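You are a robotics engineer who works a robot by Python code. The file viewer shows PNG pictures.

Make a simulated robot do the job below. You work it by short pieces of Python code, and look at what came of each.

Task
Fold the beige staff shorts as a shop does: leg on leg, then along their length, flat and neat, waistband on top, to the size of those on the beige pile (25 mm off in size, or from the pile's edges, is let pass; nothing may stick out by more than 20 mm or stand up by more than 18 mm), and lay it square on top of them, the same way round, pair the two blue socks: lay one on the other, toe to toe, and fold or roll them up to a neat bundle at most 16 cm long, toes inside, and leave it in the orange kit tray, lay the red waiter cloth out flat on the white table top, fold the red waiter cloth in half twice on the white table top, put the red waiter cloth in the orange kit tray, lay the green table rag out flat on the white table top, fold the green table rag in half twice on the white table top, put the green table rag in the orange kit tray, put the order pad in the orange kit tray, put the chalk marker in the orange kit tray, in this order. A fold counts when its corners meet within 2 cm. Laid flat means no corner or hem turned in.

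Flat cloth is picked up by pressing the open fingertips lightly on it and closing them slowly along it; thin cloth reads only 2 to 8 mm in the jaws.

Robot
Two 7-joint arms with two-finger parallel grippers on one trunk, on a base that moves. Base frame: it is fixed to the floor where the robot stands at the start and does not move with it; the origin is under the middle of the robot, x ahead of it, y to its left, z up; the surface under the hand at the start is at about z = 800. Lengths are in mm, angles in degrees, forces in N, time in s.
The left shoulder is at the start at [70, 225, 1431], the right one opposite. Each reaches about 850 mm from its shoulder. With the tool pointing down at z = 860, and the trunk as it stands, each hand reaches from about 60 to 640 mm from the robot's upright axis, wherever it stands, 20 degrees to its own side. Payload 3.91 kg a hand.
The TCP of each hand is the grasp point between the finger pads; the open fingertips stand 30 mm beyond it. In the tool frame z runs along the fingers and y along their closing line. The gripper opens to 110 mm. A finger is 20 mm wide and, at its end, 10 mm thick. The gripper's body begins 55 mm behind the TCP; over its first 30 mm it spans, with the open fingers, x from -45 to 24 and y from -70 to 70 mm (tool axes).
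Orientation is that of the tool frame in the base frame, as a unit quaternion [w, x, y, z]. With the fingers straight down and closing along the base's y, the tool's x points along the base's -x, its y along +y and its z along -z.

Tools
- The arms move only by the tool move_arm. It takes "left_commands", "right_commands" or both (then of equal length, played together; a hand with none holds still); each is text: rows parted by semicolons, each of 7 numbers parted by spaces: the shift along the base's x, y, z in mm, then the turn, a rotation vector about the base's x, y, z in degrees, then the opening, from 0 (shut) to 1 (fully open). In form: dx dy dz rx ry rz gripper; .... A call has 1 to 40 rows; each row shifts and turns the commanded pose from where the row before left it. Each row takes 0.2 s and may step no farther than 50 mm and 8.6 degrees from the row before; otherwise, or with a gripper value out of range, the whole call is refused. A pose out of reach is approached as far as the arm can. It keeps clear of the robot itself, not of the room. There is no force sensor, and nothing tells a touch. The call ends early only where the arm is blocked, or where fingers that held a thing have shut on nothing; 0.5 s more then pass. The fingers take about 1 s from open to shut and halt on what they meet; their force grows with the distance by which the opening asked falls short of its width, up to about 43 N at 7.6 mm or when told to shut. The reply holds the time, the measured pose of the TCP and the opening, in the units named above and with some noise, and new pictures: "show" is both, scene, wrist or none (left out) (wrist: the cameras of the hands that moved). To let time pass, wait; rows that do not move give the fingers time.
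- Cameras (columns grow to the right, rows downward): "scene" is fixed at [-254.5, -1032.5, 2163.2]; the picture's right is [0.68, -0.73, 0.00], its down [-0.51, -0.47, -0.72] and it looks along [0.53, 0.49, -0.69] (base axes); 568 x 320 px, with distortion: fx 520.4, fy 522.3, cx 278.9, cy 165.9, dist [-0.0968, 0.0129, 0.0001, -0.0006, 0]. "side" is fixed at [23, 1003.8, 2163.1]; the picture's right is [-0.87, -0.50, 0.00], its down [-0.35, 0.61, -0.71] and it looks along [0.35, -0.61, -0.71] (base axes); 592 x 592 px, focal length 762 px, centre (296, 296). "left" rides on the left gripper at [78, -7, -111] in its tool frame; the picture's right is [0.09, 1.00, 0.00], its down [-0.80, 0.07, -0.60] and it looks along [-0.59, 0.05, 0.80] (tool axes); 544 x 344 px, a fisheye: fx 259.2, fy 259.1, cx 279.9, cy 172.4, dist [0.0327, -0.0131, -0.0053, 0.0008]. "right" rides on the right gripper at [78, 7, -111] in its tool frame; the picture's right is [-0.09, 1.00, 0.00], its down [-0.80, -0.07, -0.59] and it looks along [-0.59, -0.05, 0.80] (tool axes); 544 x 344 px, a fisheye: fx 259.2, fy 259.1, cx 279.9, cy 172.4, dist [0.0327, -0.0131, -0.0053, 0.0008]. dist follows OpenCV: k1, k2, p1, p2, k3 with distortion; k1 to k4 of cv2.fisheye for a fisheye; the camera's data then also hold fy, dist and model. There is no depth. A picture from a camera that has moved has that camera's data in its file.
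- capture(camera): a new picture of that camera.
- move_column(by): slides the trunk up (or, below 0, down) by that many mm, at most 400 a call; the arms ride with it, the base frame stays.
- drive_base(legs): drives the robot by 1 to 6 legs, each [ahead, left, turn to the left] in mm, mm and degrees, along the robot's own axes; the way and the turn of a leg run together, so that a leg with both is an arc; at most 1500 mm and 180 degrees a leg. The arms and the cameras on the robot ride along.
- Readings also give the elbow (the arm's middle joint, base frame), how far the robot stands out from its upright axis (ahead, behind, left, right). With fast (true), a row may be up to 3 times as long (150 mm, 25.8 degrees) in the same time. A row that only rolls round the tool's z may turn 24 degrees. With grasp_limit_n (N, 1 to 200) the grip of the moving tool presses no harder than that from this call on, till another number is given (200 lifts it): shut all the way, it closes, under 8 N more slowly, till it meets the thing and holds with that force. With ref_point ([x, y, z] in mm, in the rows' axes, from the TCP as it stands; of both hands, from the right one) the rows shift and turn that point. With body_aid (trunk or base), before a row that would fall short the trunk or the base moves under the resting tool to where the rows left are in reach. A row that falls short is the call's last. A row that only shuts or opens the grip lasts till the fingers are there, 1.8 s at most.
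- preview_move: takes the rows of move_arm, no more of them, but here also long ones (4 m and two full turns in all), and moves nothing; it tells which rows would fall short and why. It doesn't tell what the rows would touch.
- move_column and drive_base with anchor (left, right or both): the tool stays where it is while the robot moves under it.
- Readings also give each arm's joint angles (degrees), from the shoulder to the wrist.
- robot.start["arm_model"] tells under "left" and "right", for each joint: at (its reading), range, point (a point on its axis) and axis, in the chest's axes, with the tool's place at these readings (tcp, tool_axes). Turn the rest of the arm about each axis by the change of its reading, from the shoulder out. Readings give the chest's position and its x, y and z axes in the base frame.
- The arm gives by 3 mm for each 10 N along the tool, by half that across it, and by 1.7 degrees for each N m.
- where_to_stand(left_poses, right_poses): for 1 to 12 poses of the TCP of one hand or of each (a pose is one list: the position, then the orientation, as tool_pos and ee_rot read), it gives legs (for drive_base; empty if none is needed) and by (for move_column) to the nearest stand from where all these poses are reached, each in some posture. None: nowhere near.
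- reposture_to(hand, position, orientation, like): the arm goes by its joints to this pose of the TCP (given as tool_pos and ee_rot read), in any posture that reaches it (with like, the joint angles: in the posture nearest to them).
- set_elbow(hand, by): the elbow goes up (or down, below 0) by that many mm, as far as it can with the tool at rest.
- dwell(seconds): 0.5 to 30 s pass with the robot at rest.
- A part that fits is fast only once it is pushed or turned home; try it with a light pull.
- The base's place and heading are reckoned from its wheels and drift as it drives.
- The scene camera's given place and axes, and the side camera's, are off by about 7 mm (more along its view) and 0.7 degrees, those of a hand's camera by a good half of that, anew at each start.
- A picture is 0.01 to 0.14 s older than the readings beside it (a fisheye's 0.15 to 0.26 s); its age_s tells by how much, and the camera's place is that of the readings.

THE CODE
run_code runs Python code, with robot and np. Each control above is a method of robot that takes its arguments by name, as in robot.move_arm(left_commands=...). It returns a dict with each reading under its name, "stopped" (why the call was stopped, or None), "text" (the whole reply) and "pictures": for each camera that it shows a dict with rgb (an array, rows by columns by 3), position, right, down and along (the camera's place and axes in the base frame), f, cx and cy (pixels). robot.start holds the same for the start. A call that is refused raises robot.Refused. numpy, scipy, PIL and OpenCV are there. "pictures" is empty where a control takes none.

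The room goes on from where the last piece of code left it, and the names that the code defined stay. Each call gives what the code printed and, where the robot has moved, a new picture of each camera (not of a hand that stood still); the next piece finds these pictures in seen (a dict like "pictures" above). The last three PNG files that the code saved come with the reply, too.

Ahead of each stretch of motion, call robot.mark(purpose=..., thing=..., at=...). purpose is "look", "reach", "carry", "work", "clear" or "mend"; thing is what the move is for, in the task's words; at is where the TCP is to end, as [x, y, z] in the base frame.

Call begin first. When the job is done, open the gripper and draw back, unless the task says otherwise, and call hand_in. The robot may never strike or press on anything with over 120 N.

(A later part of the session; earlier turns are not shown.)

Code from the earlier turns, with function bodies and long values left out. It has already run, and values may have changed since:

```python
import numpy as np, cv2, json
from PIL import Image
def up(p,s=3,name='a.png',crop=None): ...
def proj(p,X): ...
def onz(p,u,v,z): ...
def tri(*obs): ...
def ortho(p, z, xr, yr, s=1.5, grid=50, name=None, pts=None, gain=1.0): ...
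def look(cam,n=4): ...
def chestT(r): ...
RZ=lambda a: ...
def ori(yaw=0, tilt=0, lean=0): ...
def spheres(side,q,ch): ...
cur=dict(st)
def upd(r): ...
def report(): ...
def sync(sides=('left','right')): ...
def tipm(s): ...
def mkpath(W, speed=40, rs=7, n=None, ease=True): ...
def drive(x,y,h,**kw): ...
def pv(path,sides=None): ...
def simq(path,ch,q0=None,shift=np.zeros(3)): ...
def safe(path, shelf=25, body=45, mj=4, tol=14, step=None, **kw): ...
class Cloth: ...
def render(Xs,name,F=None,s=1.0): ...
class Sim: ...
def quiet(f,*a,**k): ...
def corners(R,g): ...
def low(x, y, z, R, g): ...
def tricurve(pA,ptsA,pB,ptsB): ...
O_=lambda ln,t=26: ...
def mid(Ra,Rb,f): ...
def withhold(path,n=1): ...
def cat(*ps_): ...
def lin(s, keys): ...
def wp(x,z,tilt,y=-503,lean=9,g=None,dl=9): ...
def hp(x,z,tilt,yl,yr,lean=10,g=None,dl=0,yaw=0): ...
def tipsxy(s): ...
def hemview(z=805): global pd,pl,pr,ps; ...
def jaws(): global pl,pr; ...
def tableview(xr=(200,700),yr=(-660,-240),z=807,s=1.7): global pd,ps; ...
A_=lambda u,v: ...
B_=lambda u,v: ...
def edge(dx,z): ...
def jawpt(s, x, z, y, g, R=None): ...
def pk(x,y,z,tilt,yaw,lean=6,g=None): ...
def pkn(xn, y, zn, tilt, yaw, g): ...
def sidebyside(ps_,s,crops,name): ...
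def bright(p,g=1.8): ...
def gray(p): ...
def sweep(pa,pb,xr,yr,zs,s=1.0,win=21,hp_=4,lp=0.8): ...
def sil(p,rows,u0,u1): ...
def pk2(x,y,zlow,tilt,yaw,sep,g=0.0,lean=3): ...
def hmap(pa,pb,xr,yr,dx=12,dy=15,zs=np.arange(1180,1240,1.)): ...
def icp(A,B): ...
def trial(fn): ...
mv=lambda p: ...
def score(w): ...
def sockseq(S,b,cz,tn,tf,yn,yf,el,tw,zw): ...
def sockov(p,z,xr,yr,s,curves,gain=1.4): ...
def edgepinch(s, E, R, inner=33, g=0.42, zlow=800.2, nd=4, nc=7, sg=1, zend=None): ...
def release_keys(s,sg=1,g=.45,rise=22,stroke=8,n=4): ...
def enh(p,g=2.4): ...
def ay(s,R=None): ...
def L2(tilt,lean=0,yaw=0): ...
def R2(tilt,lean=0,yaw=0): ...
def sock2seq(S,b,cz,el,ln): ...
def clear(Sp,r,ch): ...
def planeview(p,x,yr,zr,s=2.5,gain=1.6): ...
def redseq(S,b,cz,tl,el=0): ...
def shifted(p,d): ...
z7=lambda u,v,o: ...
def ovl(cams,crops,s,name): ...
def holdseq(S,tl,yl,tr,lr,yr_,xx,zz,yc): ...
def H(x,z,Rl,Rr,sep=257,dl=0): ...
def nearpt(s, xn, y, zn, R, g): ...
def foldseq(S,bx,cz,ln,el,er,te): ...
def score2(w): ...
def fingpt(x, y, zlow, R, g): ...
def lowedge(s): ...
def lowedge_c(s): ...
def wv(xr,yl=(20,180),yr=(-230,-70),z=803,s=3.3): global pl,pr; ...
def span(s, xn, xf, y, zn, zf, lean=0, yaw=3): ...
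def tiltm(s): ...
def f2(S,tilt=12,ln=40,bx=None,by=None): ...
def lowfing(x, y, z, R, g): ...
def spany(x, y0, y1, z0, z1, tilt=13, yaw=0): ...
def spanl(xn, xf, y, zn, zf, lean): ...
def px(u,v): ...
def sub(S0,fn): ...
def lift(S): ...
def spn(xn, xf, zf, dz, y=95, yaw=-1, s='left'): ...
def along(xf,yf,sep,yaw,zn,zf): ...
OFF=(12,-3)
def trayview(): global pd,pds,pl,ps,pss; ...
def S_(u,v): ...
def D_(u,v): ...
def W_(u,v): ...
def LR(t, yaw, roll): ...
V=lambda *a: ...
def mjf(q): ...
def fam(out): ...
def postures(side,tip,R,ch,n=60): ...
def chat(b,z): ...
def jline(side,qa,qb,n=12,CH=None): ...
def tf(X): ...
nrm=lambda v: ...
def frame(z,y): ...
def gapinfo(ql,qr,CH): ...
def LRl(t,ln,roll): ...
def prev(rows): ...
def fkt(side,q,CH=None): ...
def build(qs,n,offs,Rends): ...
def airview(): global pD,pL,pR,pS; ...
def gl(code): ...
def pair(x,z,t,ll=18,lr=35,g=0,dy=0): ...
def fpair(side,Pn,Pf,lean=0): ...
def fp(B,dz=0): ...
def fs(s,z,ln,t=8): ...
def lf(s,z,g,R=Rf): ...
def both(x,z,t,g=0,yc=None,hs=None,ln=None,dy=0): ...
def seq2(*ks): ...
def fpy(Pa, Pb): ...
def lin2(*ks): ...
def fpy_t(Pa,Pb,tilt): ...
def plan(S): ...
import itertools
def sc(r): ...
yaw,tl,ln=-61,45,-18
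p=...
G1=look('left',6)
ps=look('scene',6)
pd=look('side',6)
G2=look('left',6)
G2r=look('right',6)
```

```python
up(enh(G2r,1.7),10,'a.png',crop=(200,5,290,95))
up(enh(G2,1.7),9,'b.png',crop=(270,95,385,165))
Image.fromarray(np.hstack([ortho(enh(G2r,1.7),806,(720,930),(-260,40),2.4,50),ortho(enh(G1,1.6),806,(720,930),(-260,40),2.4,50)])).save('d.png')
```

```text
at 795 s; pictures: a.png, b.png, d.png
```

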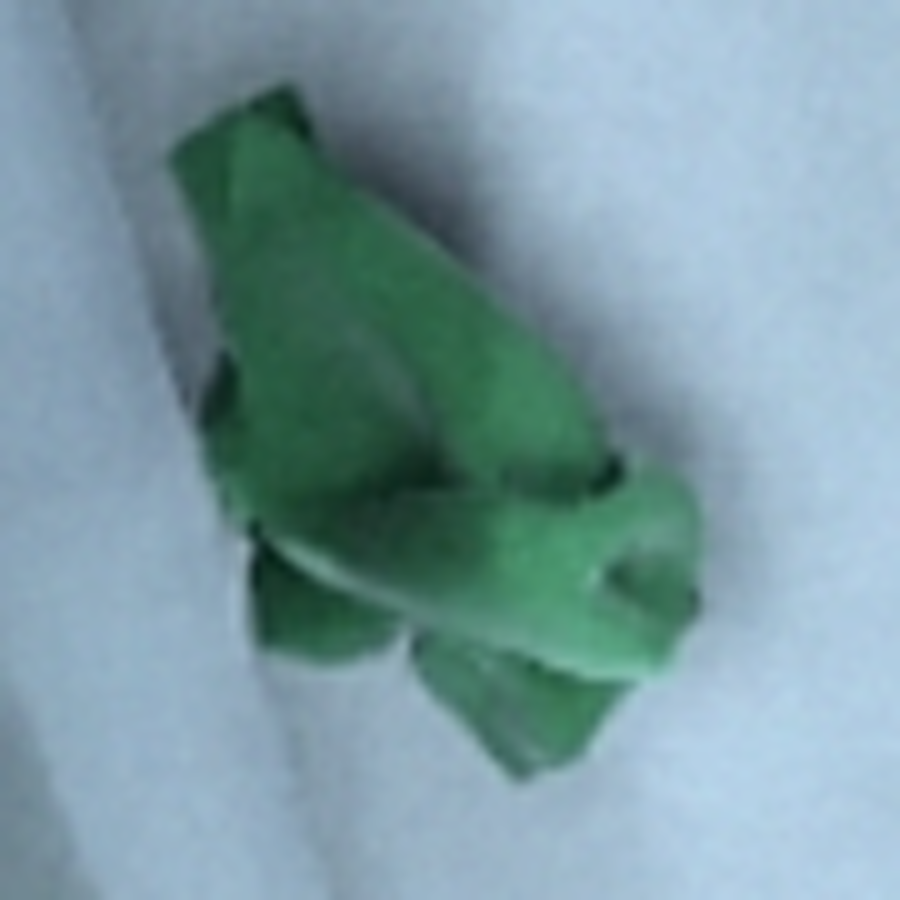

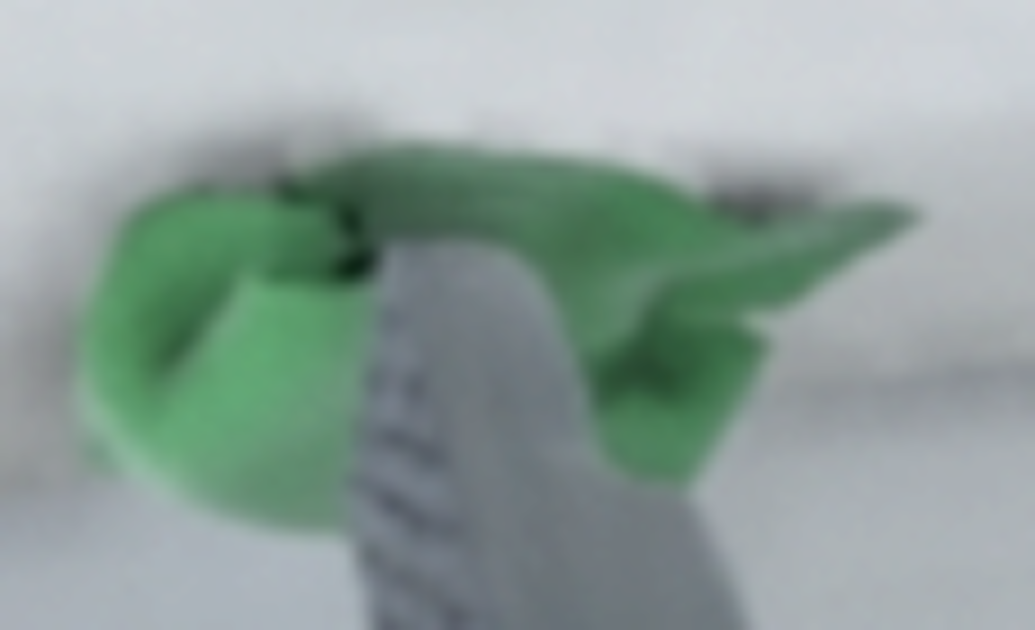

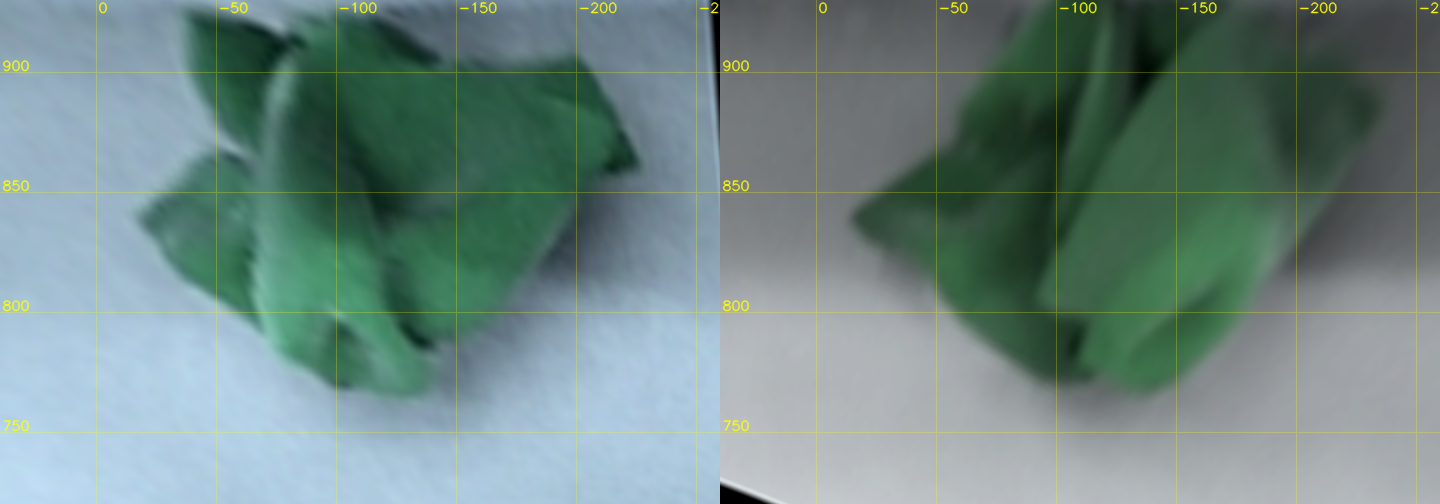

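```python
print(tri((G1,260+838/8,20+213/8),(G2r,200+520/10,5+780/10),(G2,270+920/9,95+212/9)))
Rg=ori(-9,44,1)
Kp=edgepinch('left',(839,-15),Rg,inner=36,g=.41,zlow=799.3,zend=800.3)
print([(np.round(k[0],1),k[2],k[3]) for k in Kp])
pre=Kp[1][0]+V(-25,0,32)
for de in (-80,-120,-160):
    def fn(S):
        e=spheres('left',S.q['left'],S.ch())[0][3][2]
        S.elbow('left',e+de)
        S.arms({'left':[(V(690,-5,885),ori(-20,43),.41),(pre,Rg,.41),(Kp[1][0],Rg,.41)]},'b')
    w,log=trial(fn); print(de,w,log[-1])
```

```text
(array([840.7, -13.3, 802.8]), [2.4, 1.1, 1.4])
[(array([836.9, -28.3, 818.8]), 0.41, 3), (array([836.9, -28.3, 806.8]), 0.41, 2), (array([836.9, -28.3, 806.8]), 0.41, 1), (array([833.7, -48.6, 807.4]), 0, 7), (array([833.7, -48.6, 807.4]), 0, 2)]
-80 {'shelf': 27, 'table': 26, 'body': 99, 'mj': 21, 'err': 0, 'gap': 310} ('b', {'left': ([27, 26, 80, 99], 21, 0, [58, 9, -80, 38, -18, -25, 82])}, 310)
-120 {'shelf': 40, 'table': 26, 'body': 99, 'mj': 21, 'err': 0, 'gap': 310} ('b', {'left': ([40, 26, 80, 99], 21, 0, [52, 8, -64, 39, -15, -29, 65])}, 310)
-160 {'shelf': 51, 'table': 26, 'body': 99, 'mj': 22, 'err': 0, 'gap': 310} ('b', {'left': ([51, 26, 80, 99], 22, 0, [48, 7, -54, 39, -12, -32, 54])}, 310)
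at 795 s; pictures: none, as the robot has not moved
```

```python
robot.mark(purpose="reach",thing="green table rag",at=[840,-28,828])
upd(robot.set_elbow(hand='left',by=-140)); sync(); report()
Kp=edgepinch('left',(843,-14),Rg,inner=36,g=.41,zlow=799.3,zend=800.3)
pre=Kp[1][0]+V(-14,0,32)
p=mkpath({'left':[(V(690,-5,885),ori(-20,43),.41),(pre,Rg,.41)]},35,6)
print(len(p['left'][0]),simq(p,chestT(cur)),pv(p))
safe(p,shelf=20,mj=-3,tol=45); report()
G3=look('left',4); G3r=look('right',4)
up(enh(G3,1.7),3,'a.png',crop=(100,0,460,220))
```

```text
left shelf,table,wall,body [101, 99, 350, 99] elbow [232.0, 375.0, 1136.0]
right shelf,table,wall,body [103, 99, 375, 99] elbow [125.0, -627.0, 1283.0]
arms 310
10 {'left': ([47, 58, 90, 99], 22, 0, [48, 13, -57, 52, -17, -37, 62])} every row is in reach
left tip [826.5 -27.4 838.9] err [-0.5 -0.   0. ] w 46.4 q [47, 14, -56, 55, -17, -38, 62]
left shelf,table,wall,body [57, 59, 95, 99] elbow [377.0, 180.0, 1086.0]
right shelf,table,wall,body [103, 99, 375, 99] elbow [124.0, -627.0, 1282.0]
arms 310
at 800 s; pictures: scene, left, side, a.png
```

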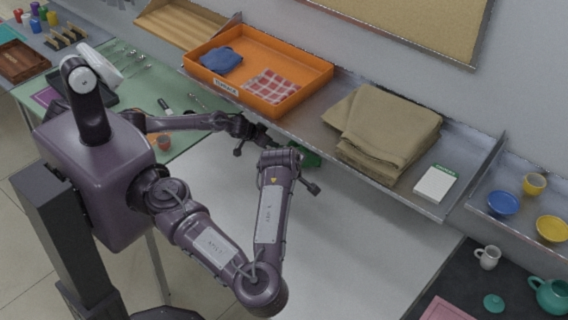

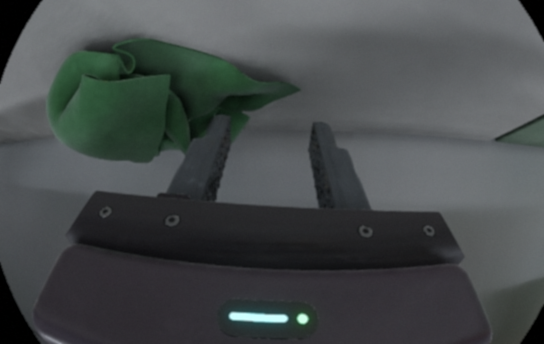

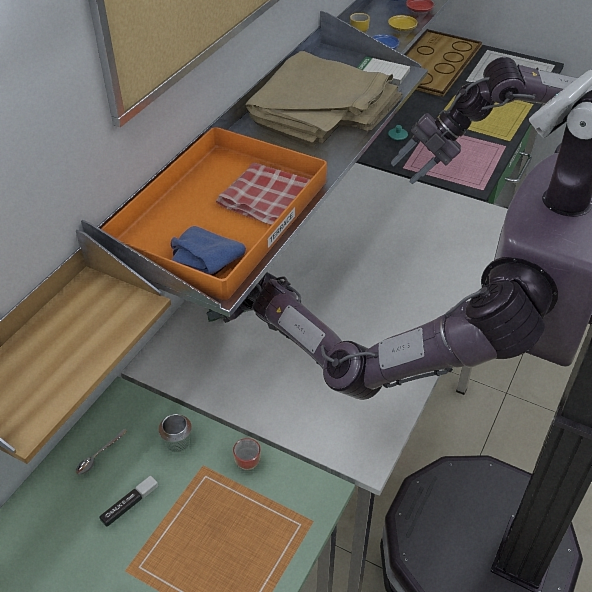

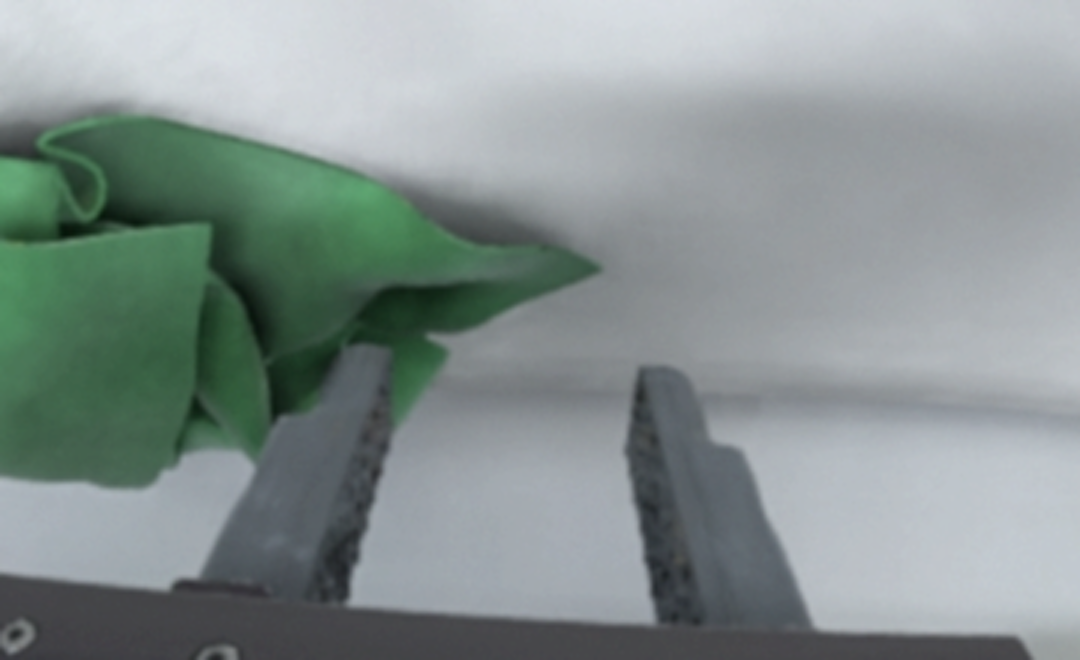

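```python
print(tri((G1,260+838/8,20+213/8),(G2r,200+520/10,5+780/10),(G3,100+601/3,268/3)))
print(onz(G3,100+601/3,268/3,802))
print('near edge bump',tri((G2r,200+585/10,5+762/10),(G3,100+545/3,245/3)))
print('top corner',tri((G1,260+497/8,20+215/8),(G3,100+210/3,224/3)))
Image.fromarray(np.hstack([ortho(enh(G3,1.7),803,(770,900),(-110,20),5,25),ortho(enh(G2r,1.7),803,(770,900),(-110,20),5,25)])).save('d.png')
```

```text
(array([840.5, -12.8, 803.8]), [1.9, 1.8, 1.6])
[844.33486623 -11.38446794 802.        ]
near edge bump (array([820.4, -23.9, 803.7]), [5.3, 5.3])
top corner (array([806.3, -89.2, 807.7]), [1.0, 1.0])
at 800 s; pictures: d.png
```

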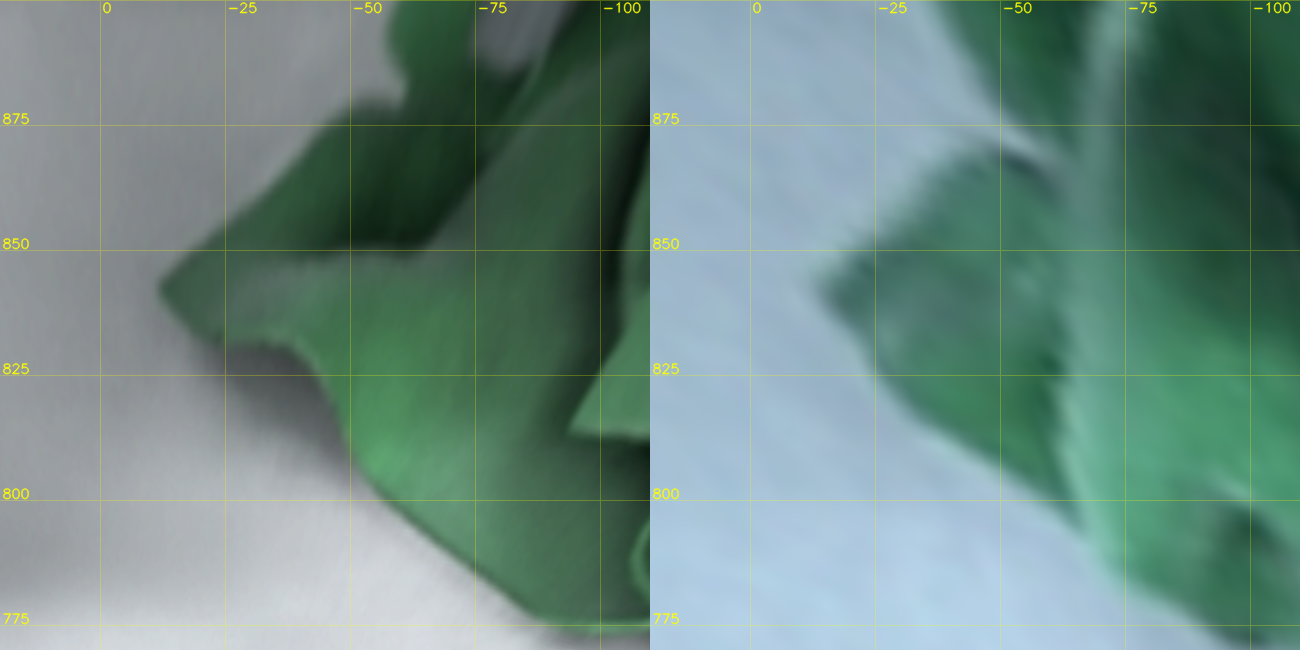

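```python
Kp=edgepinch('left',(849,-12),Rg,inner=37,g=.41,zlow=799.4,zend=800.4,nd=4)
print([(np.round(k[0],1),k[2],k[3]) for k in Kp])
robot.mark(purpose="reach",thing="green table rag",at=Kp[-1][0].round().tolist())
p=lin('left',Kp)
print(simq(p,chestT(cur)),pv(p))
safe(p,shelf=20,mj=-3,tol=45)
G4=look('left',4); up(enh(G4,1.7),3,'a.png',crop=(100,0,460,220))
```

```text
[(array([846.7, -26.3, 818.9]), 0.41, 3), (array([846.7, -26.3, 806.9]), 0.41, 2), (array([846.7, -26.3, 806.9]), 0.41, 1), (array([843.5, -46.6, 807.5]), 0, 7), (array([843.5, -46.6, 807.5]), 0, 2)]
{'left': ([60, 26, 71, 99], 26, 0, [51, 4, -58, 35, -13, -30, 58])} every row is in reach
left tip [843.3 -46.5 808.1] err [-0.3  0.1  0.5] w 2.3 q [50, 5, -58, 38, -12, -31, 58]
at 803 s; pictures: scene, left, side, a.png
```

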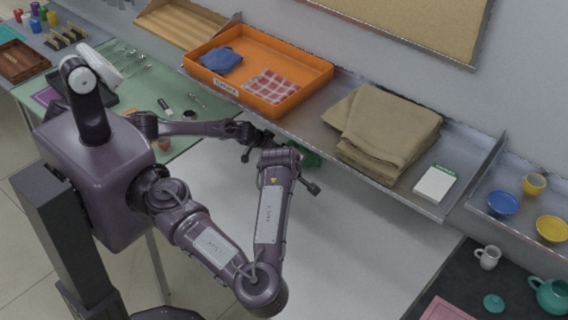

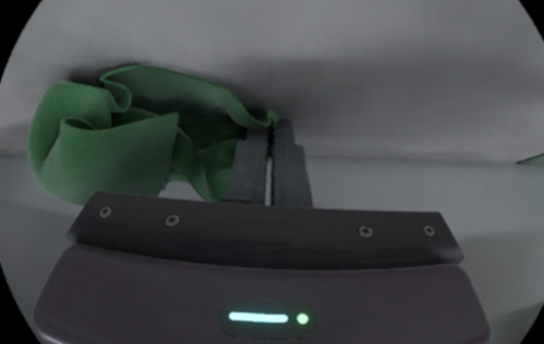

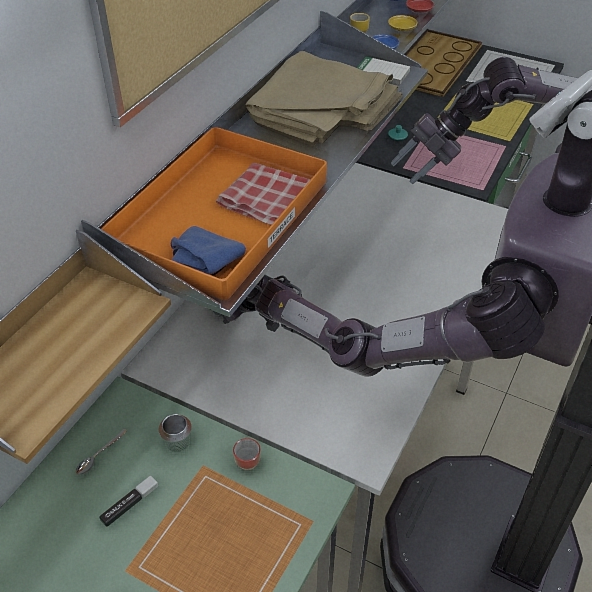

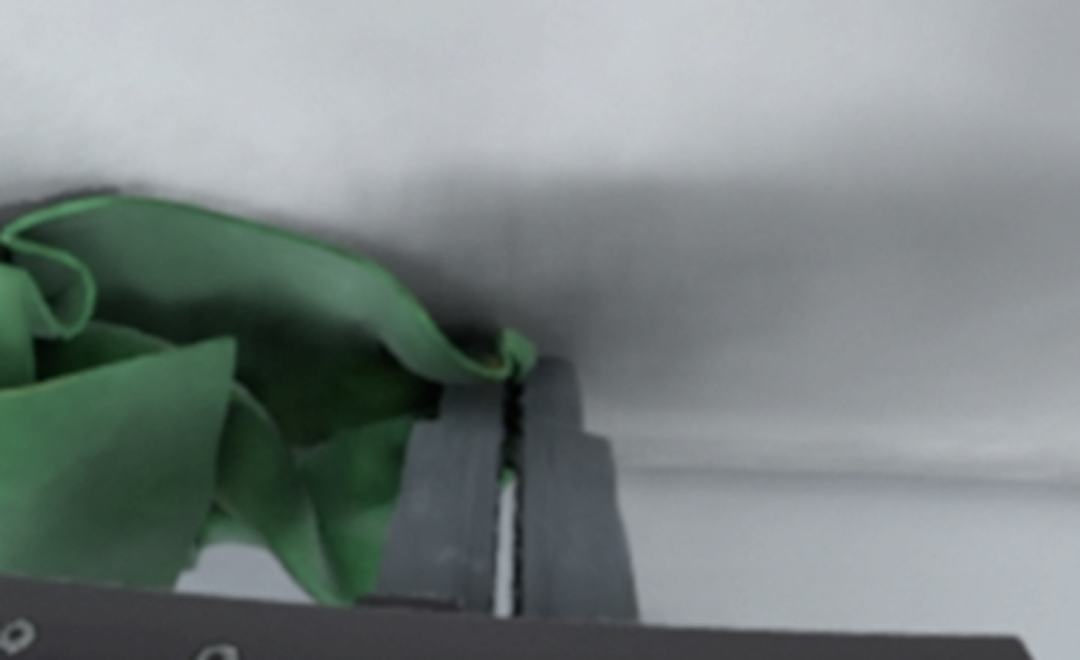

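```python
res=[]
for xl,yl,yaw,tl in itertools.product([380,430],[-40,20],[-50,-70],[60,75]):
    def fn(S):
        S.arms({'left':[(V(828,-40,835),ori(-10,44),0),(V(760,-20,868),ori(-14,46),0),(V(680,0,900),ori(-22,48),0)]},'a')
        S.drive(-96,-101,0); S.col(38)
        S.arms({'left':[(V(470,0,1060),ori((yaw-22)/2,(tl+48)/2),0),(V(xl,yl,1240),ori(yaw,tl),0)]},'b')
    w,log=trial(fn); print((xl,yl,yaw,tl),log[0][1]['left'][:2],log[-1][1]['left'],log[-1][2])
```

```text
(380, -40, -50, 60) ([54, 42, 81, 99], 30) ([130, 99, 419, 99], 10, 0, [52, 56, -27, 134, -67, -11, 101]) 310
(380, -40, -50, 75) ([54, 42, 81, 99], 30) ([137, 99, 419, 99], 4, 0, [32, 71, -27, 139, -30, -10, 87]) 310
(380, -40, -70, 60) ([54, 42, 81, 99], 30) ([118, 99, 417, 99], 17, 0, [53, 56, -29, 121, -66, 12, 80]) 310
(380, -40, -70, 75) ([54, 42, 81, 99], 30) ([124, 99, 417, 99], 18, 0, [37, 67, -28, 125, -39, 17, 76]) 310
(380, 20, -50, 60) ([54, 42, 81, 99], 30) ([130, 99, 419, 99], 9, 0, [40, 72, -17, 134, -57, 2, 96]) 310
(380, 20, -50, 75) ([54, 42, 81, 99], 30) ([137, 99, 419, 99], 5, 0, [21, 96, -24, 139, -9, 4, 91]) 310
(380, 20, -70, 60) ([54, 42, 81, 99], 30) ([118, 99, 417, 99], 20, 0, [48, 67, -23, 120, -63, 22, 76]) 310
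(380, 20, -70, 75) ([54, 42, 81, 99], 30) ([124, 99, 417, 99], 20, 0, [28, 80, -22, 124, -30, 29, 77]) 310
(430, -40, -50, 60) ([54, 42, 81, 99], 30) ([132, 99, 420, 99], 16, 0, [55, 50, -30, 123, -67, -12, 93]) 310
(430, -40, -50, 75) ([54, 42, 81, 99], 30) ([140, 99, 421, 99], 15, 0, [38, 62, -30, 129, -36, -9, 82]) 310
(430, -40, -70, 60) ([54, 42, 81, 99], 30) ([118, 99, 419, 99], 15, 0, [59, 50, -33, 109, -69, 11, 74]) 310
(430, -40, -70, 75) ([54, 42, 81, 99], 30) ([124, 99, 419, 99], 28, 0, [45, 58, -32, 114, -45, 18, 71]) 310
(430, 20, -50, 60) ([54, 42, 81, 99], 30) ([132, 99, 420, 99], 20, 0, [48, 62, -24, 123, -63, -1, 89]) 310
(430, 20, -50, 75) ([54, 42, 81, 99], 30) ([140, 99, 421, 99], 15, 0, [30, 76, -25, 128, -28, 3, 84]) 310
(430, 20, -70, 60) ([54, 42, 81, 99], 30) ([118, 99, 419, 99], 14, 0, [56, 58, -30, 108, -69, 19, 69]) 310
(430, 20, -70, 75) ([54, 42, 81, 99], 30) ([124, 99, 419, 99], 28, 0, [41, 67, -29, 112, -43, 28, 69]) 310
at 803 s; pictures: none, as the robot has not moved
```

```python
robot.mark(purpose="carry",thing="green table rag",at=[503,0,938])
p=mkpath({'left':[(V(828,-40,835),ori(-10,44),0),(V(760,-20,868),ori(-14,46),0),(V(680,0,900),ori(-22,48),0)]},25,6)
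print(len(p['left'][0]),simq(p,chestT(cur)),pv(p))
safe(p,shelf=20,mj=-3,tol=45)
if cur['left_grip_width']>1.2:
    drive(-96,-101,0)
    upd(robot.move_column(by=38)); sync()
print(cur['robot x, y, heading'],cur['chest position'],tipm('left'),cur['left_grip_width'])
```

```text
10 {'left': ([54, 38, 79, 99], 30, 0, [30, 42, -50, 102, -25, -41, 67])} every row is in reach
left tip [6.792e+02 2.000e-01 9.000e+02] err [-0.9  0.2 -0.1] w 2.1 q [30, 44, -52, 103, -24, -41, 68]
left [482.1, 14.3, 920.3] w 2.1 q [29.8, 43.6, -51.5, 103.0, -23.7, -40.8, 68.1]
right [329.9, -369.0, 1153.8] w 48.3 q [94.7, 98.0, -76.6, 135.1, -61.0, 12.1, 36.9]
base [-92.8, -102.1, 0.1] chest [-89.8, -103.0, 1280.3] t 808.0
[-92.7, -102.0, 0.1] [-88.6, -103.1, 1317.8] [503.32459103   6.0628946  937.59690214] 2.1
at 810 s; pictures: scene, right, left, side
```

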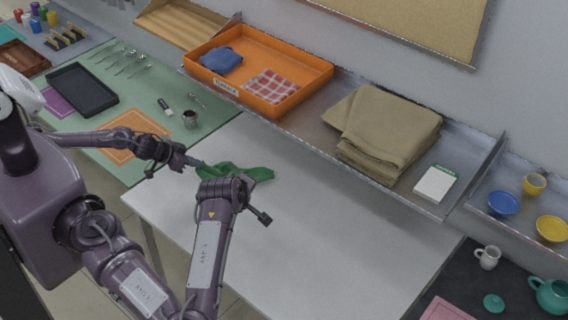

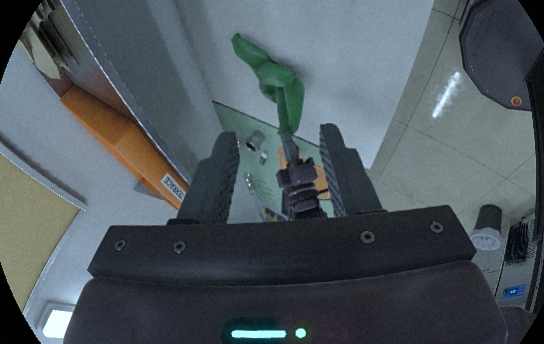

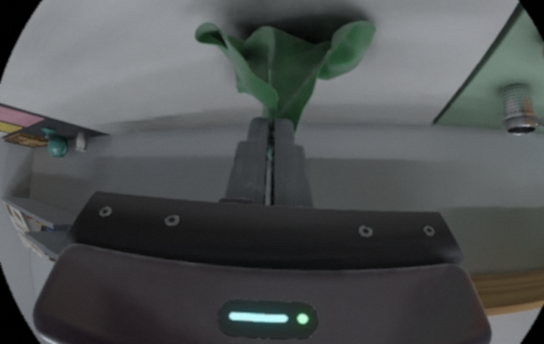

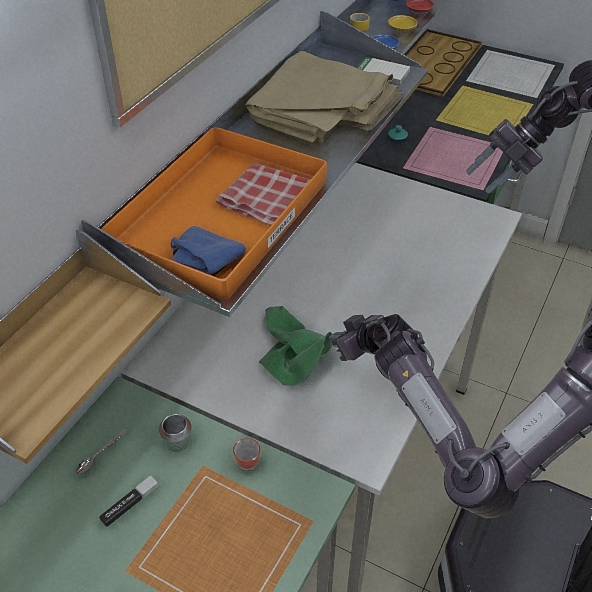

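```python
robot.mark(purpose="carry",thing="green table rag",at=[430,-10,1245])
p=mkpath({'left':[(V(480,0,1060),ori(-44,60),0),(V(430,-10,1245),ori(-70,75),0)]},30,6)
print(len(p['left'][0]),simq(p,chestT(cur)),pv(p))
safe(p,shelf=20,mj=-3,tol=45)
airview()
```

```text
13 {'left': ([117, 99, 417, 99], 28, 0, [44, 63, -30, 114, -44, 23, 71])} every row is in reach
left tip [ 430.5   -9.5 1245.8] err [0.5 0.5 0.9] w 2.1 q [43, 64, -29, 115, -44, 23, 71]
[(141, 103, 271, 223), (364, 168, 494, 288)]
at 817 s; pictures: scene, left, side, a.png, b.png
```

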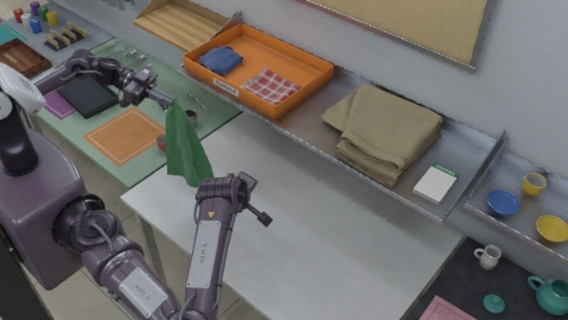

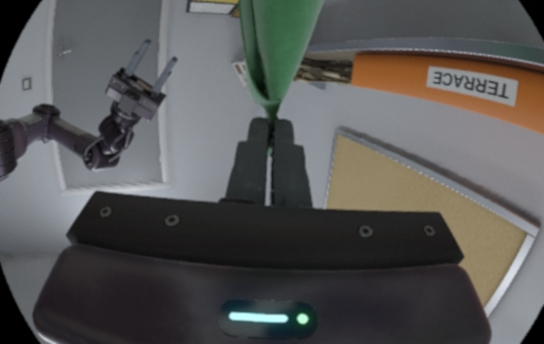

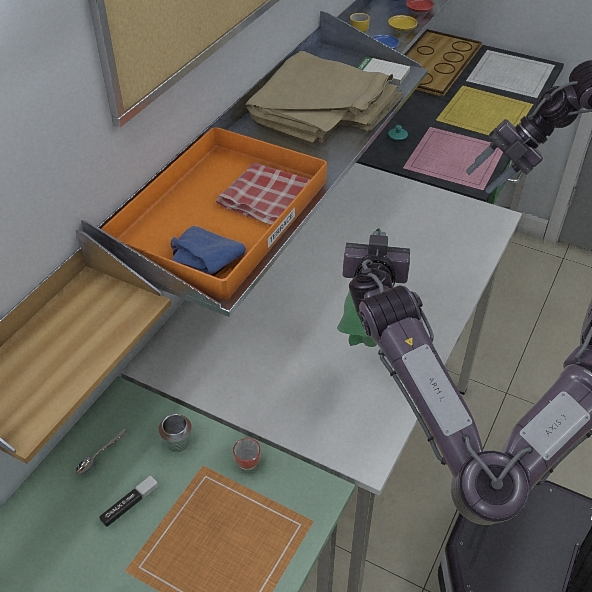

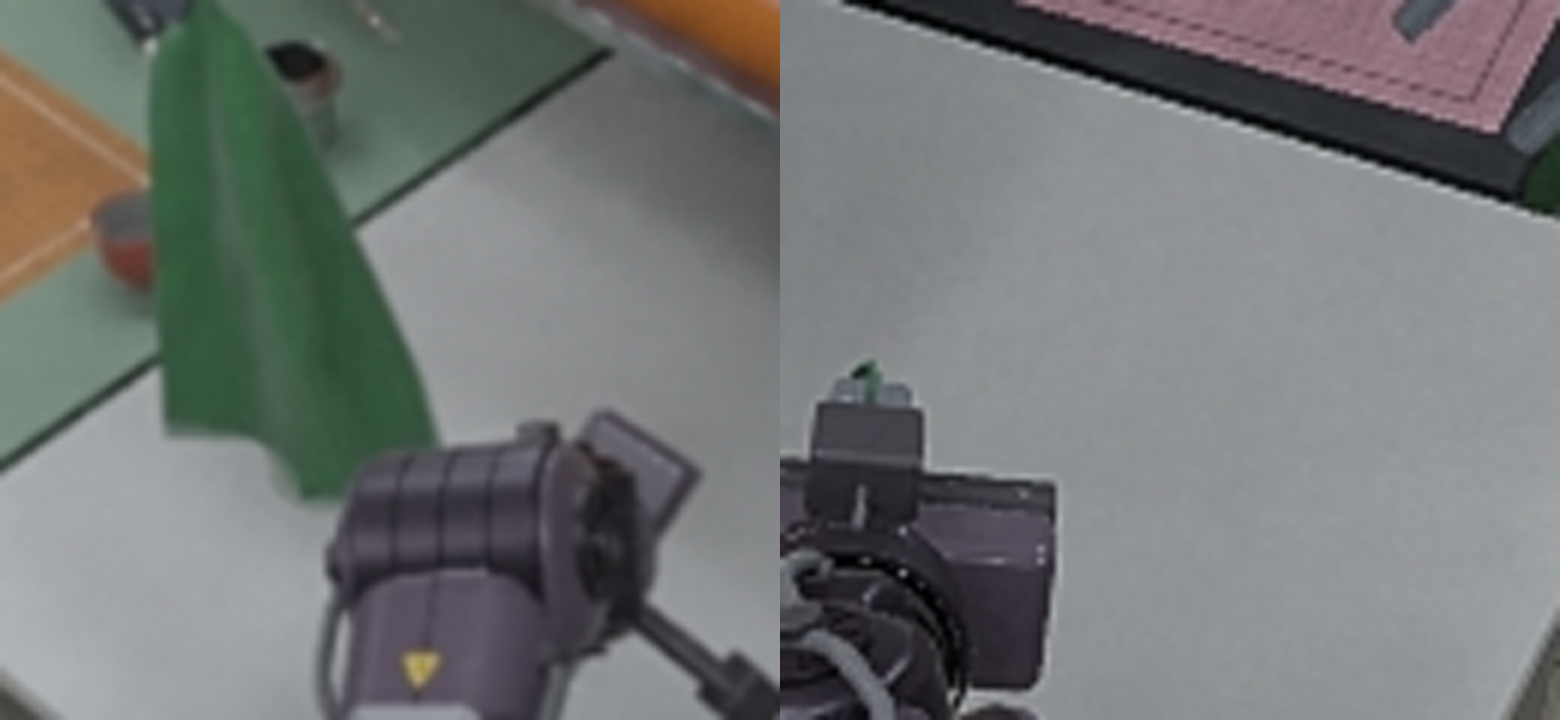

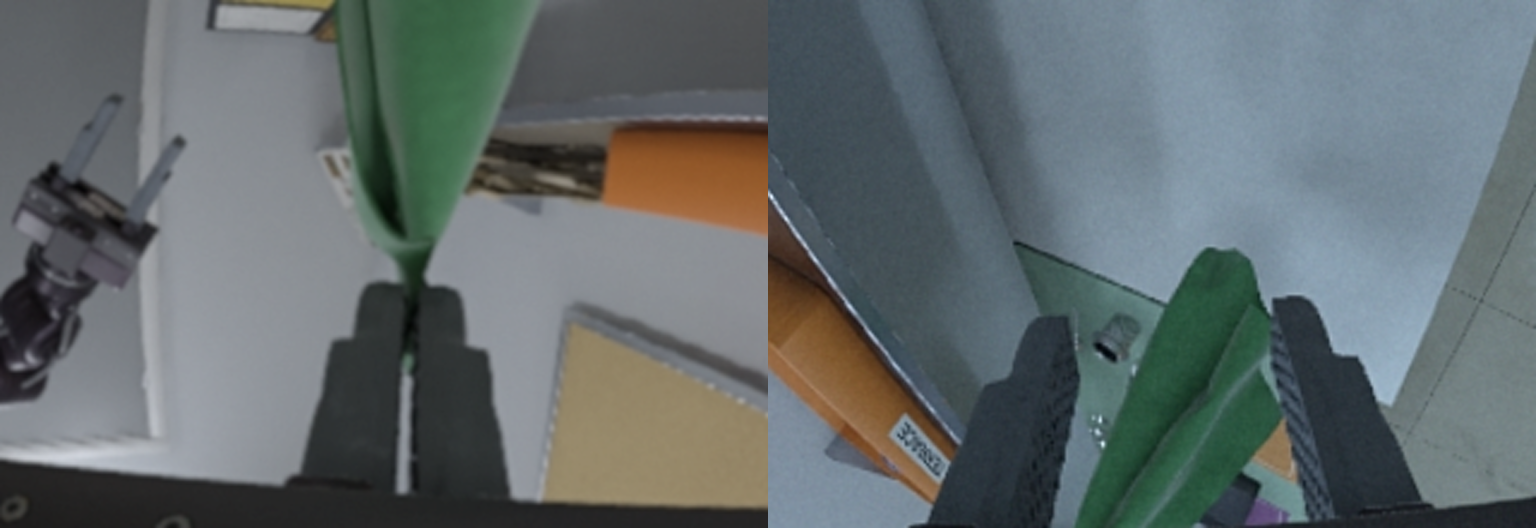

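```python
for yaw,tl in [(61,78),(70,75),(50,75),(61,65)]:
    p=mkpath({'right':[(V(320,-225,1010),ori(yaw,tl),.55)]},35,7)
    print(yaw,tl,len(p['right'][0]),simq(p,chestT(cur)),pv(p))
```

```text
61 78 11 {'right': ([241, 99, 541, 99], 9, 0, [65, 81, -118, 120, 20, 22, 54])} every row is in reach
70 75 10 {'right': ([231, 99, 536, 99], 10, 0, [66, 80, -112, 117, 7, 29, 53])} every row is in reach
50 75 11 {'right': ([249, 99, 542, 99], 7, 0, [65, 82, -122, 127, 26, 7, 52])} every row is in reach
61 65 10 {'right': ([238, 99, 541, 99], 9, 0, [68, 85, -110, 127, 0, 11, 56])} every row is in reach
at 817 s; pictures: scene, side
```

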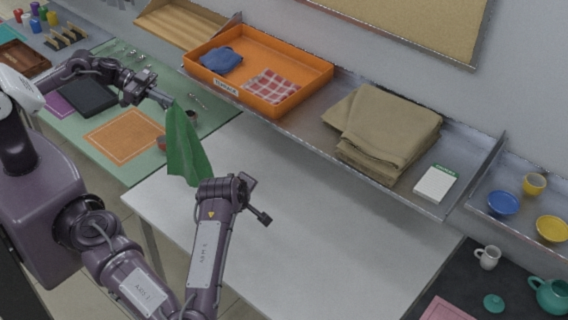

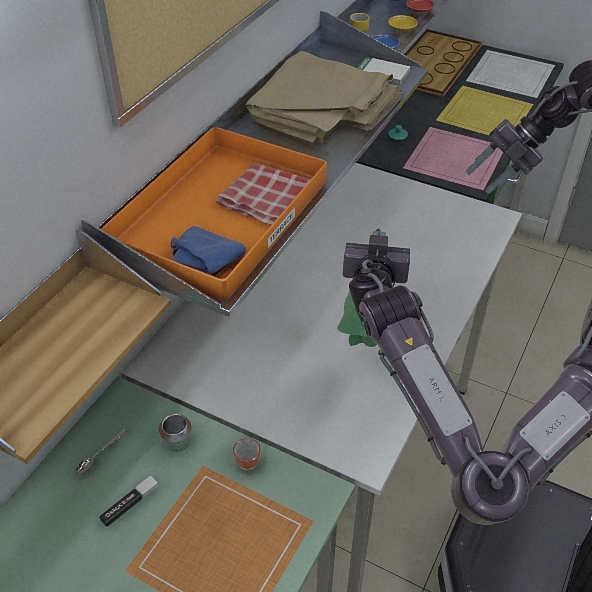

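```python
H0r=look('right',4)
robot.mark(purpose="reach",thing="green table rag",at=[340,-215,1020])
p=mkpath({'right':[(V(340,-215,1020),ori(66,76),.55)]},35,7)
safe(p,shelf=20,mj=-3,tol=45)
H1r=look('right',4); H1s=look('scene',6); H1d=look('side',6)
up(enh(H1r,1.6),3.6,'a.png',crop=(150,0,410,220))
sidebyside([enh(H1s,1.3),enh(H1d,1.3)],7,[(145,90,245,215),(315,235,415,360)],'b.png')
```

```text
right tip [ 340.5 -215.2 1019.7] err [ 0.4 -0.1 -0.3] w 61.1 q [62, 80, -107, 118, 10, 24, 55]
at 820 s; pictures: scene, right, side, a.png, b.png
```

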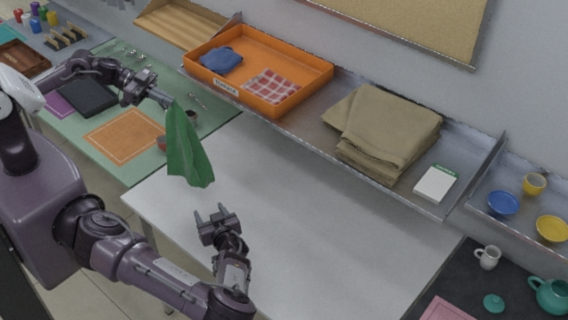

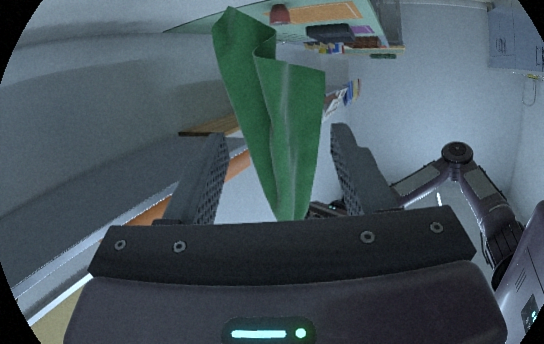

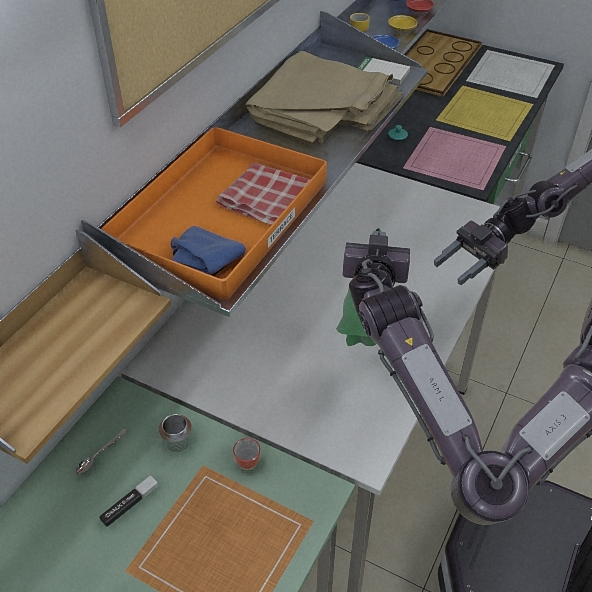

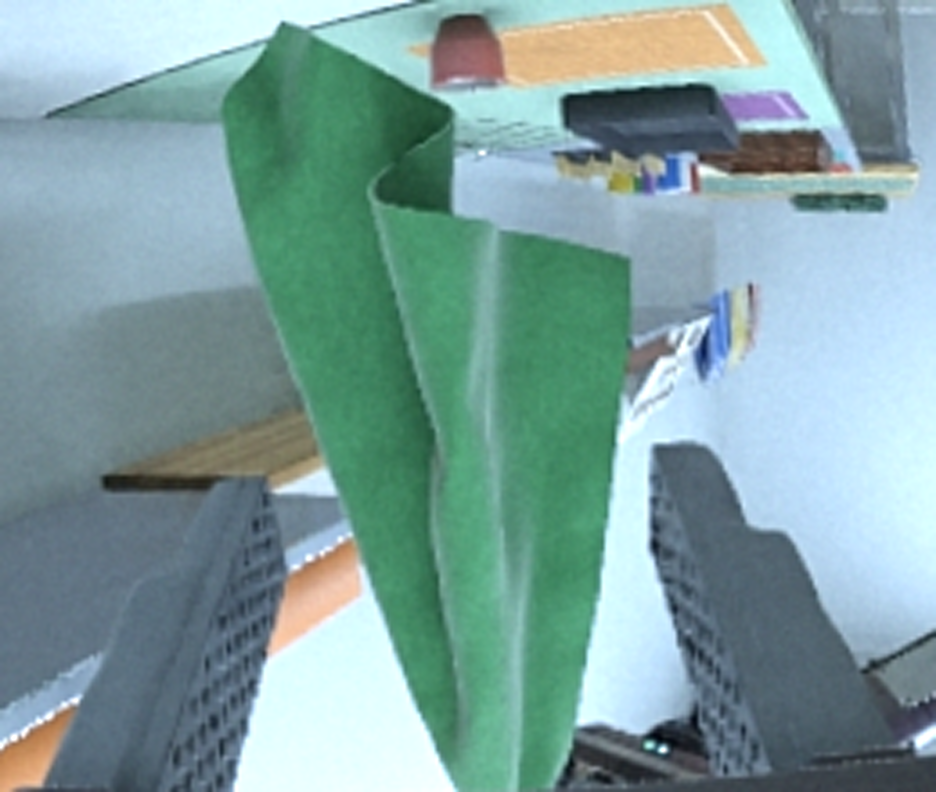

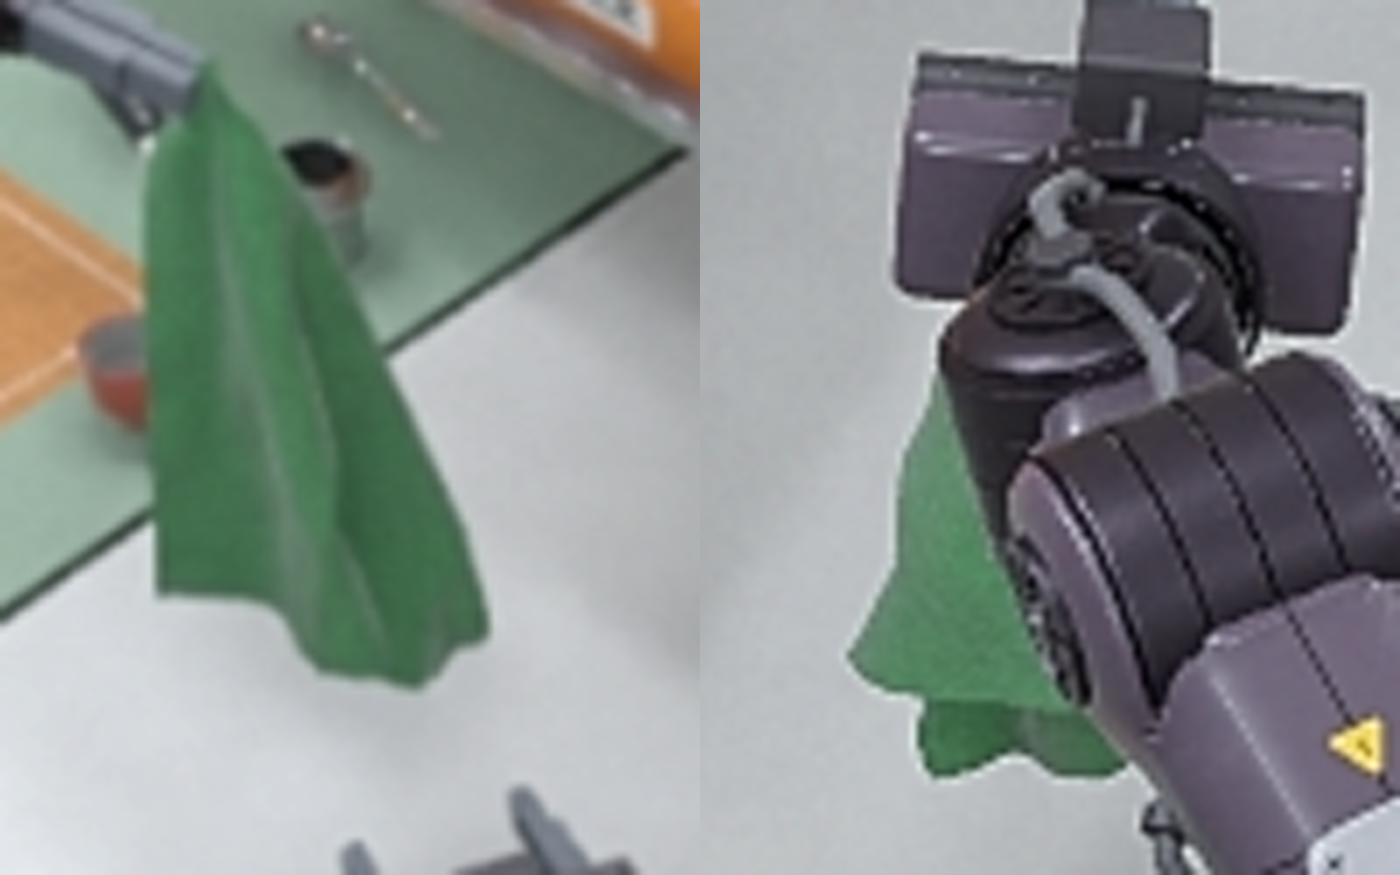

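```python
hs_=shifted(H1s,OFF)
print('corner',tri((H1r,150+630/3.6,259/3.6),(hs_,145+157/7,90+595/7)))
print('ridge1',tri((H1r,150+495/3.6,227/3.6),(hs_,145+280/7,90+608/7)))
print('fold',tri((H1r,150+375/3.6,195/3.6),(hs_,145+325/7,90+673/7)))
print('bottom',tri((H1r,150+283/3.6,21/3.6),(hs_,145+420/7,90+688/7)),tri((H1r,150+283/3.6,21/3.6),(hs_,145+487/7,90+637/7)))
print(proj(hs_,tipm('left')), (145+200/7,90+85/7))
up(enh(H0r,1.6),6,'a.png',crop=(220,80,360,220))
```

```text
corner (array([370.6,   6.3, 984.4]), [1.0, 1.0])
ridge1 (array([410.4, -28.8, 969.8]), [0.5, 0.5])
fold (array([417.8, -70.3, 956.1]), [14.8, 14.8])
bottom (array([473.1, -48.2, 882.3]), [5.8, 5.8]) (array([506.9, -31. , 874. ]), [12.2, 12.2])
[173.81004997 101.91408375] (173.57142857142858, 102.14285714285714)
at 820 s; pictures: a.png
```

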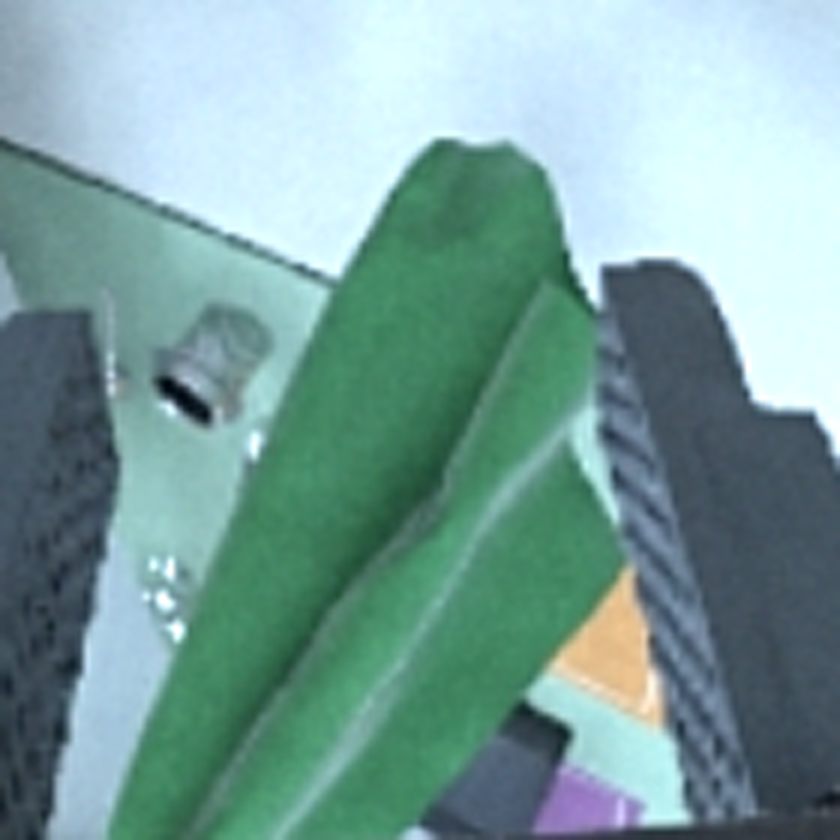

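```python
C0=V(370.6,6.3,984.4)-tipm('left')
res=[]
for xl,yl,yaw,tl in itertools.product([490,530],[-60,0,60],[-15,0,15],[65,75,85]):
    Cn=V(xl,yl,1245)+RZ(yaw+70)@C0; az=yaw+32; dv=V(np.cos(np.radians(az)),np.sin(np.radians(az)),0)
    def fn(S):
        S.arms({'left':[(V(xl,yl,1245),ori(yaw,tl),0)],'right':[(Cn-70*dv+V(0,0,25),ori(az,78),.35)]},'a')
        S.arms({'right':[(Cn+22*dv+V(0,0,14),ori(az,78),.35)]},'b')
    w,log=trial(fn); res.append((min(w['mj'],w['body']/3),(xl,yl,yaw,tl),Cn.round(),log[0][1]['left'],log[0][1]['right'][1],log[-1][1]['right'],w['gap']))
res.sort(key=lambda r:-min(r[3][1],r[3][0][3]/3,r[5][1]))
for r in res[:10]: print(r[1:])
```

```text
((530, -60, -15, 75), array([ 483., -100.,  984.]), ([150, 99, 401, 99], 20, 0, [52, 37, -48, 118, -27, -61, 79]), 20, ([169, 99, 427, 99], 23, 0, [47, 31, -96, 97, 46, -40, 48]), 122)
((530, -60, -15, 85), array([ 483., -100.,  984.]), ([149, 99, 402, 99], 19, 0, [42, 36, -53, 120, 15, -54, 43]), 20, ([169, 99, 427, 99], 23, 0, [47, 31, -96, 97, 46, -40, 48]), 101)
((530, 0, -15, 65), array([483., -40., 984.]), ([151, 99, 398, 99], 19, 0, [62, 42, -42, 116, -64, -50, 109]), 16, ([169, 99, 427, 99], 20, 0, [45, 20, -94, 90, 47, -42, 44]), 152)
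((530, 0, -15, 75), array([483., -40., 984.]), ([151, 99, 401, 99], 19, 0, [47, 46, -40, 122, -33, -53, 83]), 16, ([169, 99, 427, 99], 20, 0, [45, 20, -94, 90, 47, -42, 44]), 120)
((530, 0, -15, 85), array([483., -40., 984.]), ([149, 99, 402, 99], 18, 0, [34, 45, -41, 123, 2, -48, 53]), 16, ([169, 99, 427, 99], 20, 0, [45, 20, -94, 90, 47, -42, 44]), 94)
((530, 60, -15, 65), array([483.,  20., 984.]), ([151, 99, 398, 99], 22, 0, [57, 52, -36, 118, -60, -41, 105]), 15, ([169, 99, 427, 99], 18, 0, [43, 9, -92, 81, 48, -42, 40]), 153)
((530, 60, -15, 75), array([483.,  20., 984.]), ([151, 99, 401, 99], 19, 0, [42, 56, -32, 123, -34, -43, 86]), 15, ([169, 99, 427, 99], 18, 0, [43, 9, -92, 81, 48, -42, 40]), 127)
((530, 60, -15, 85), array([483.,  20., 984.]), ([149, 99, 402, 99], 18, 0, [28, 55, -31, 125, -6, -40, 64]), 15, ([169, 99, 427, 99], 18, 0, [43, 9, -92, 81, 48, -42, 40]), 98)
((530, -60, 0, 75), array([ 495., -111.,  984.]), ([152, 99, 403, 99], 17, 0, [62, 32, -62, 115, -16, -81, 83]), 25, ([148, 99, 412, 99], 31, 0, [55, 40, -98, 98, 29, -23, 62]), 110)
((530, -60, -15, 65), array([ 483., -100.,  984.]), ([151, 99, 398, 99], 16, 0, [65, 31, -46, 111, -67, -58, 113]), 20, ([169, 99, 427, 99], 23, 0, [47, 31, -96, 97, 46, -40, 48]), 151)
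at 820 s; pictures: none, as the robot has not moved
```

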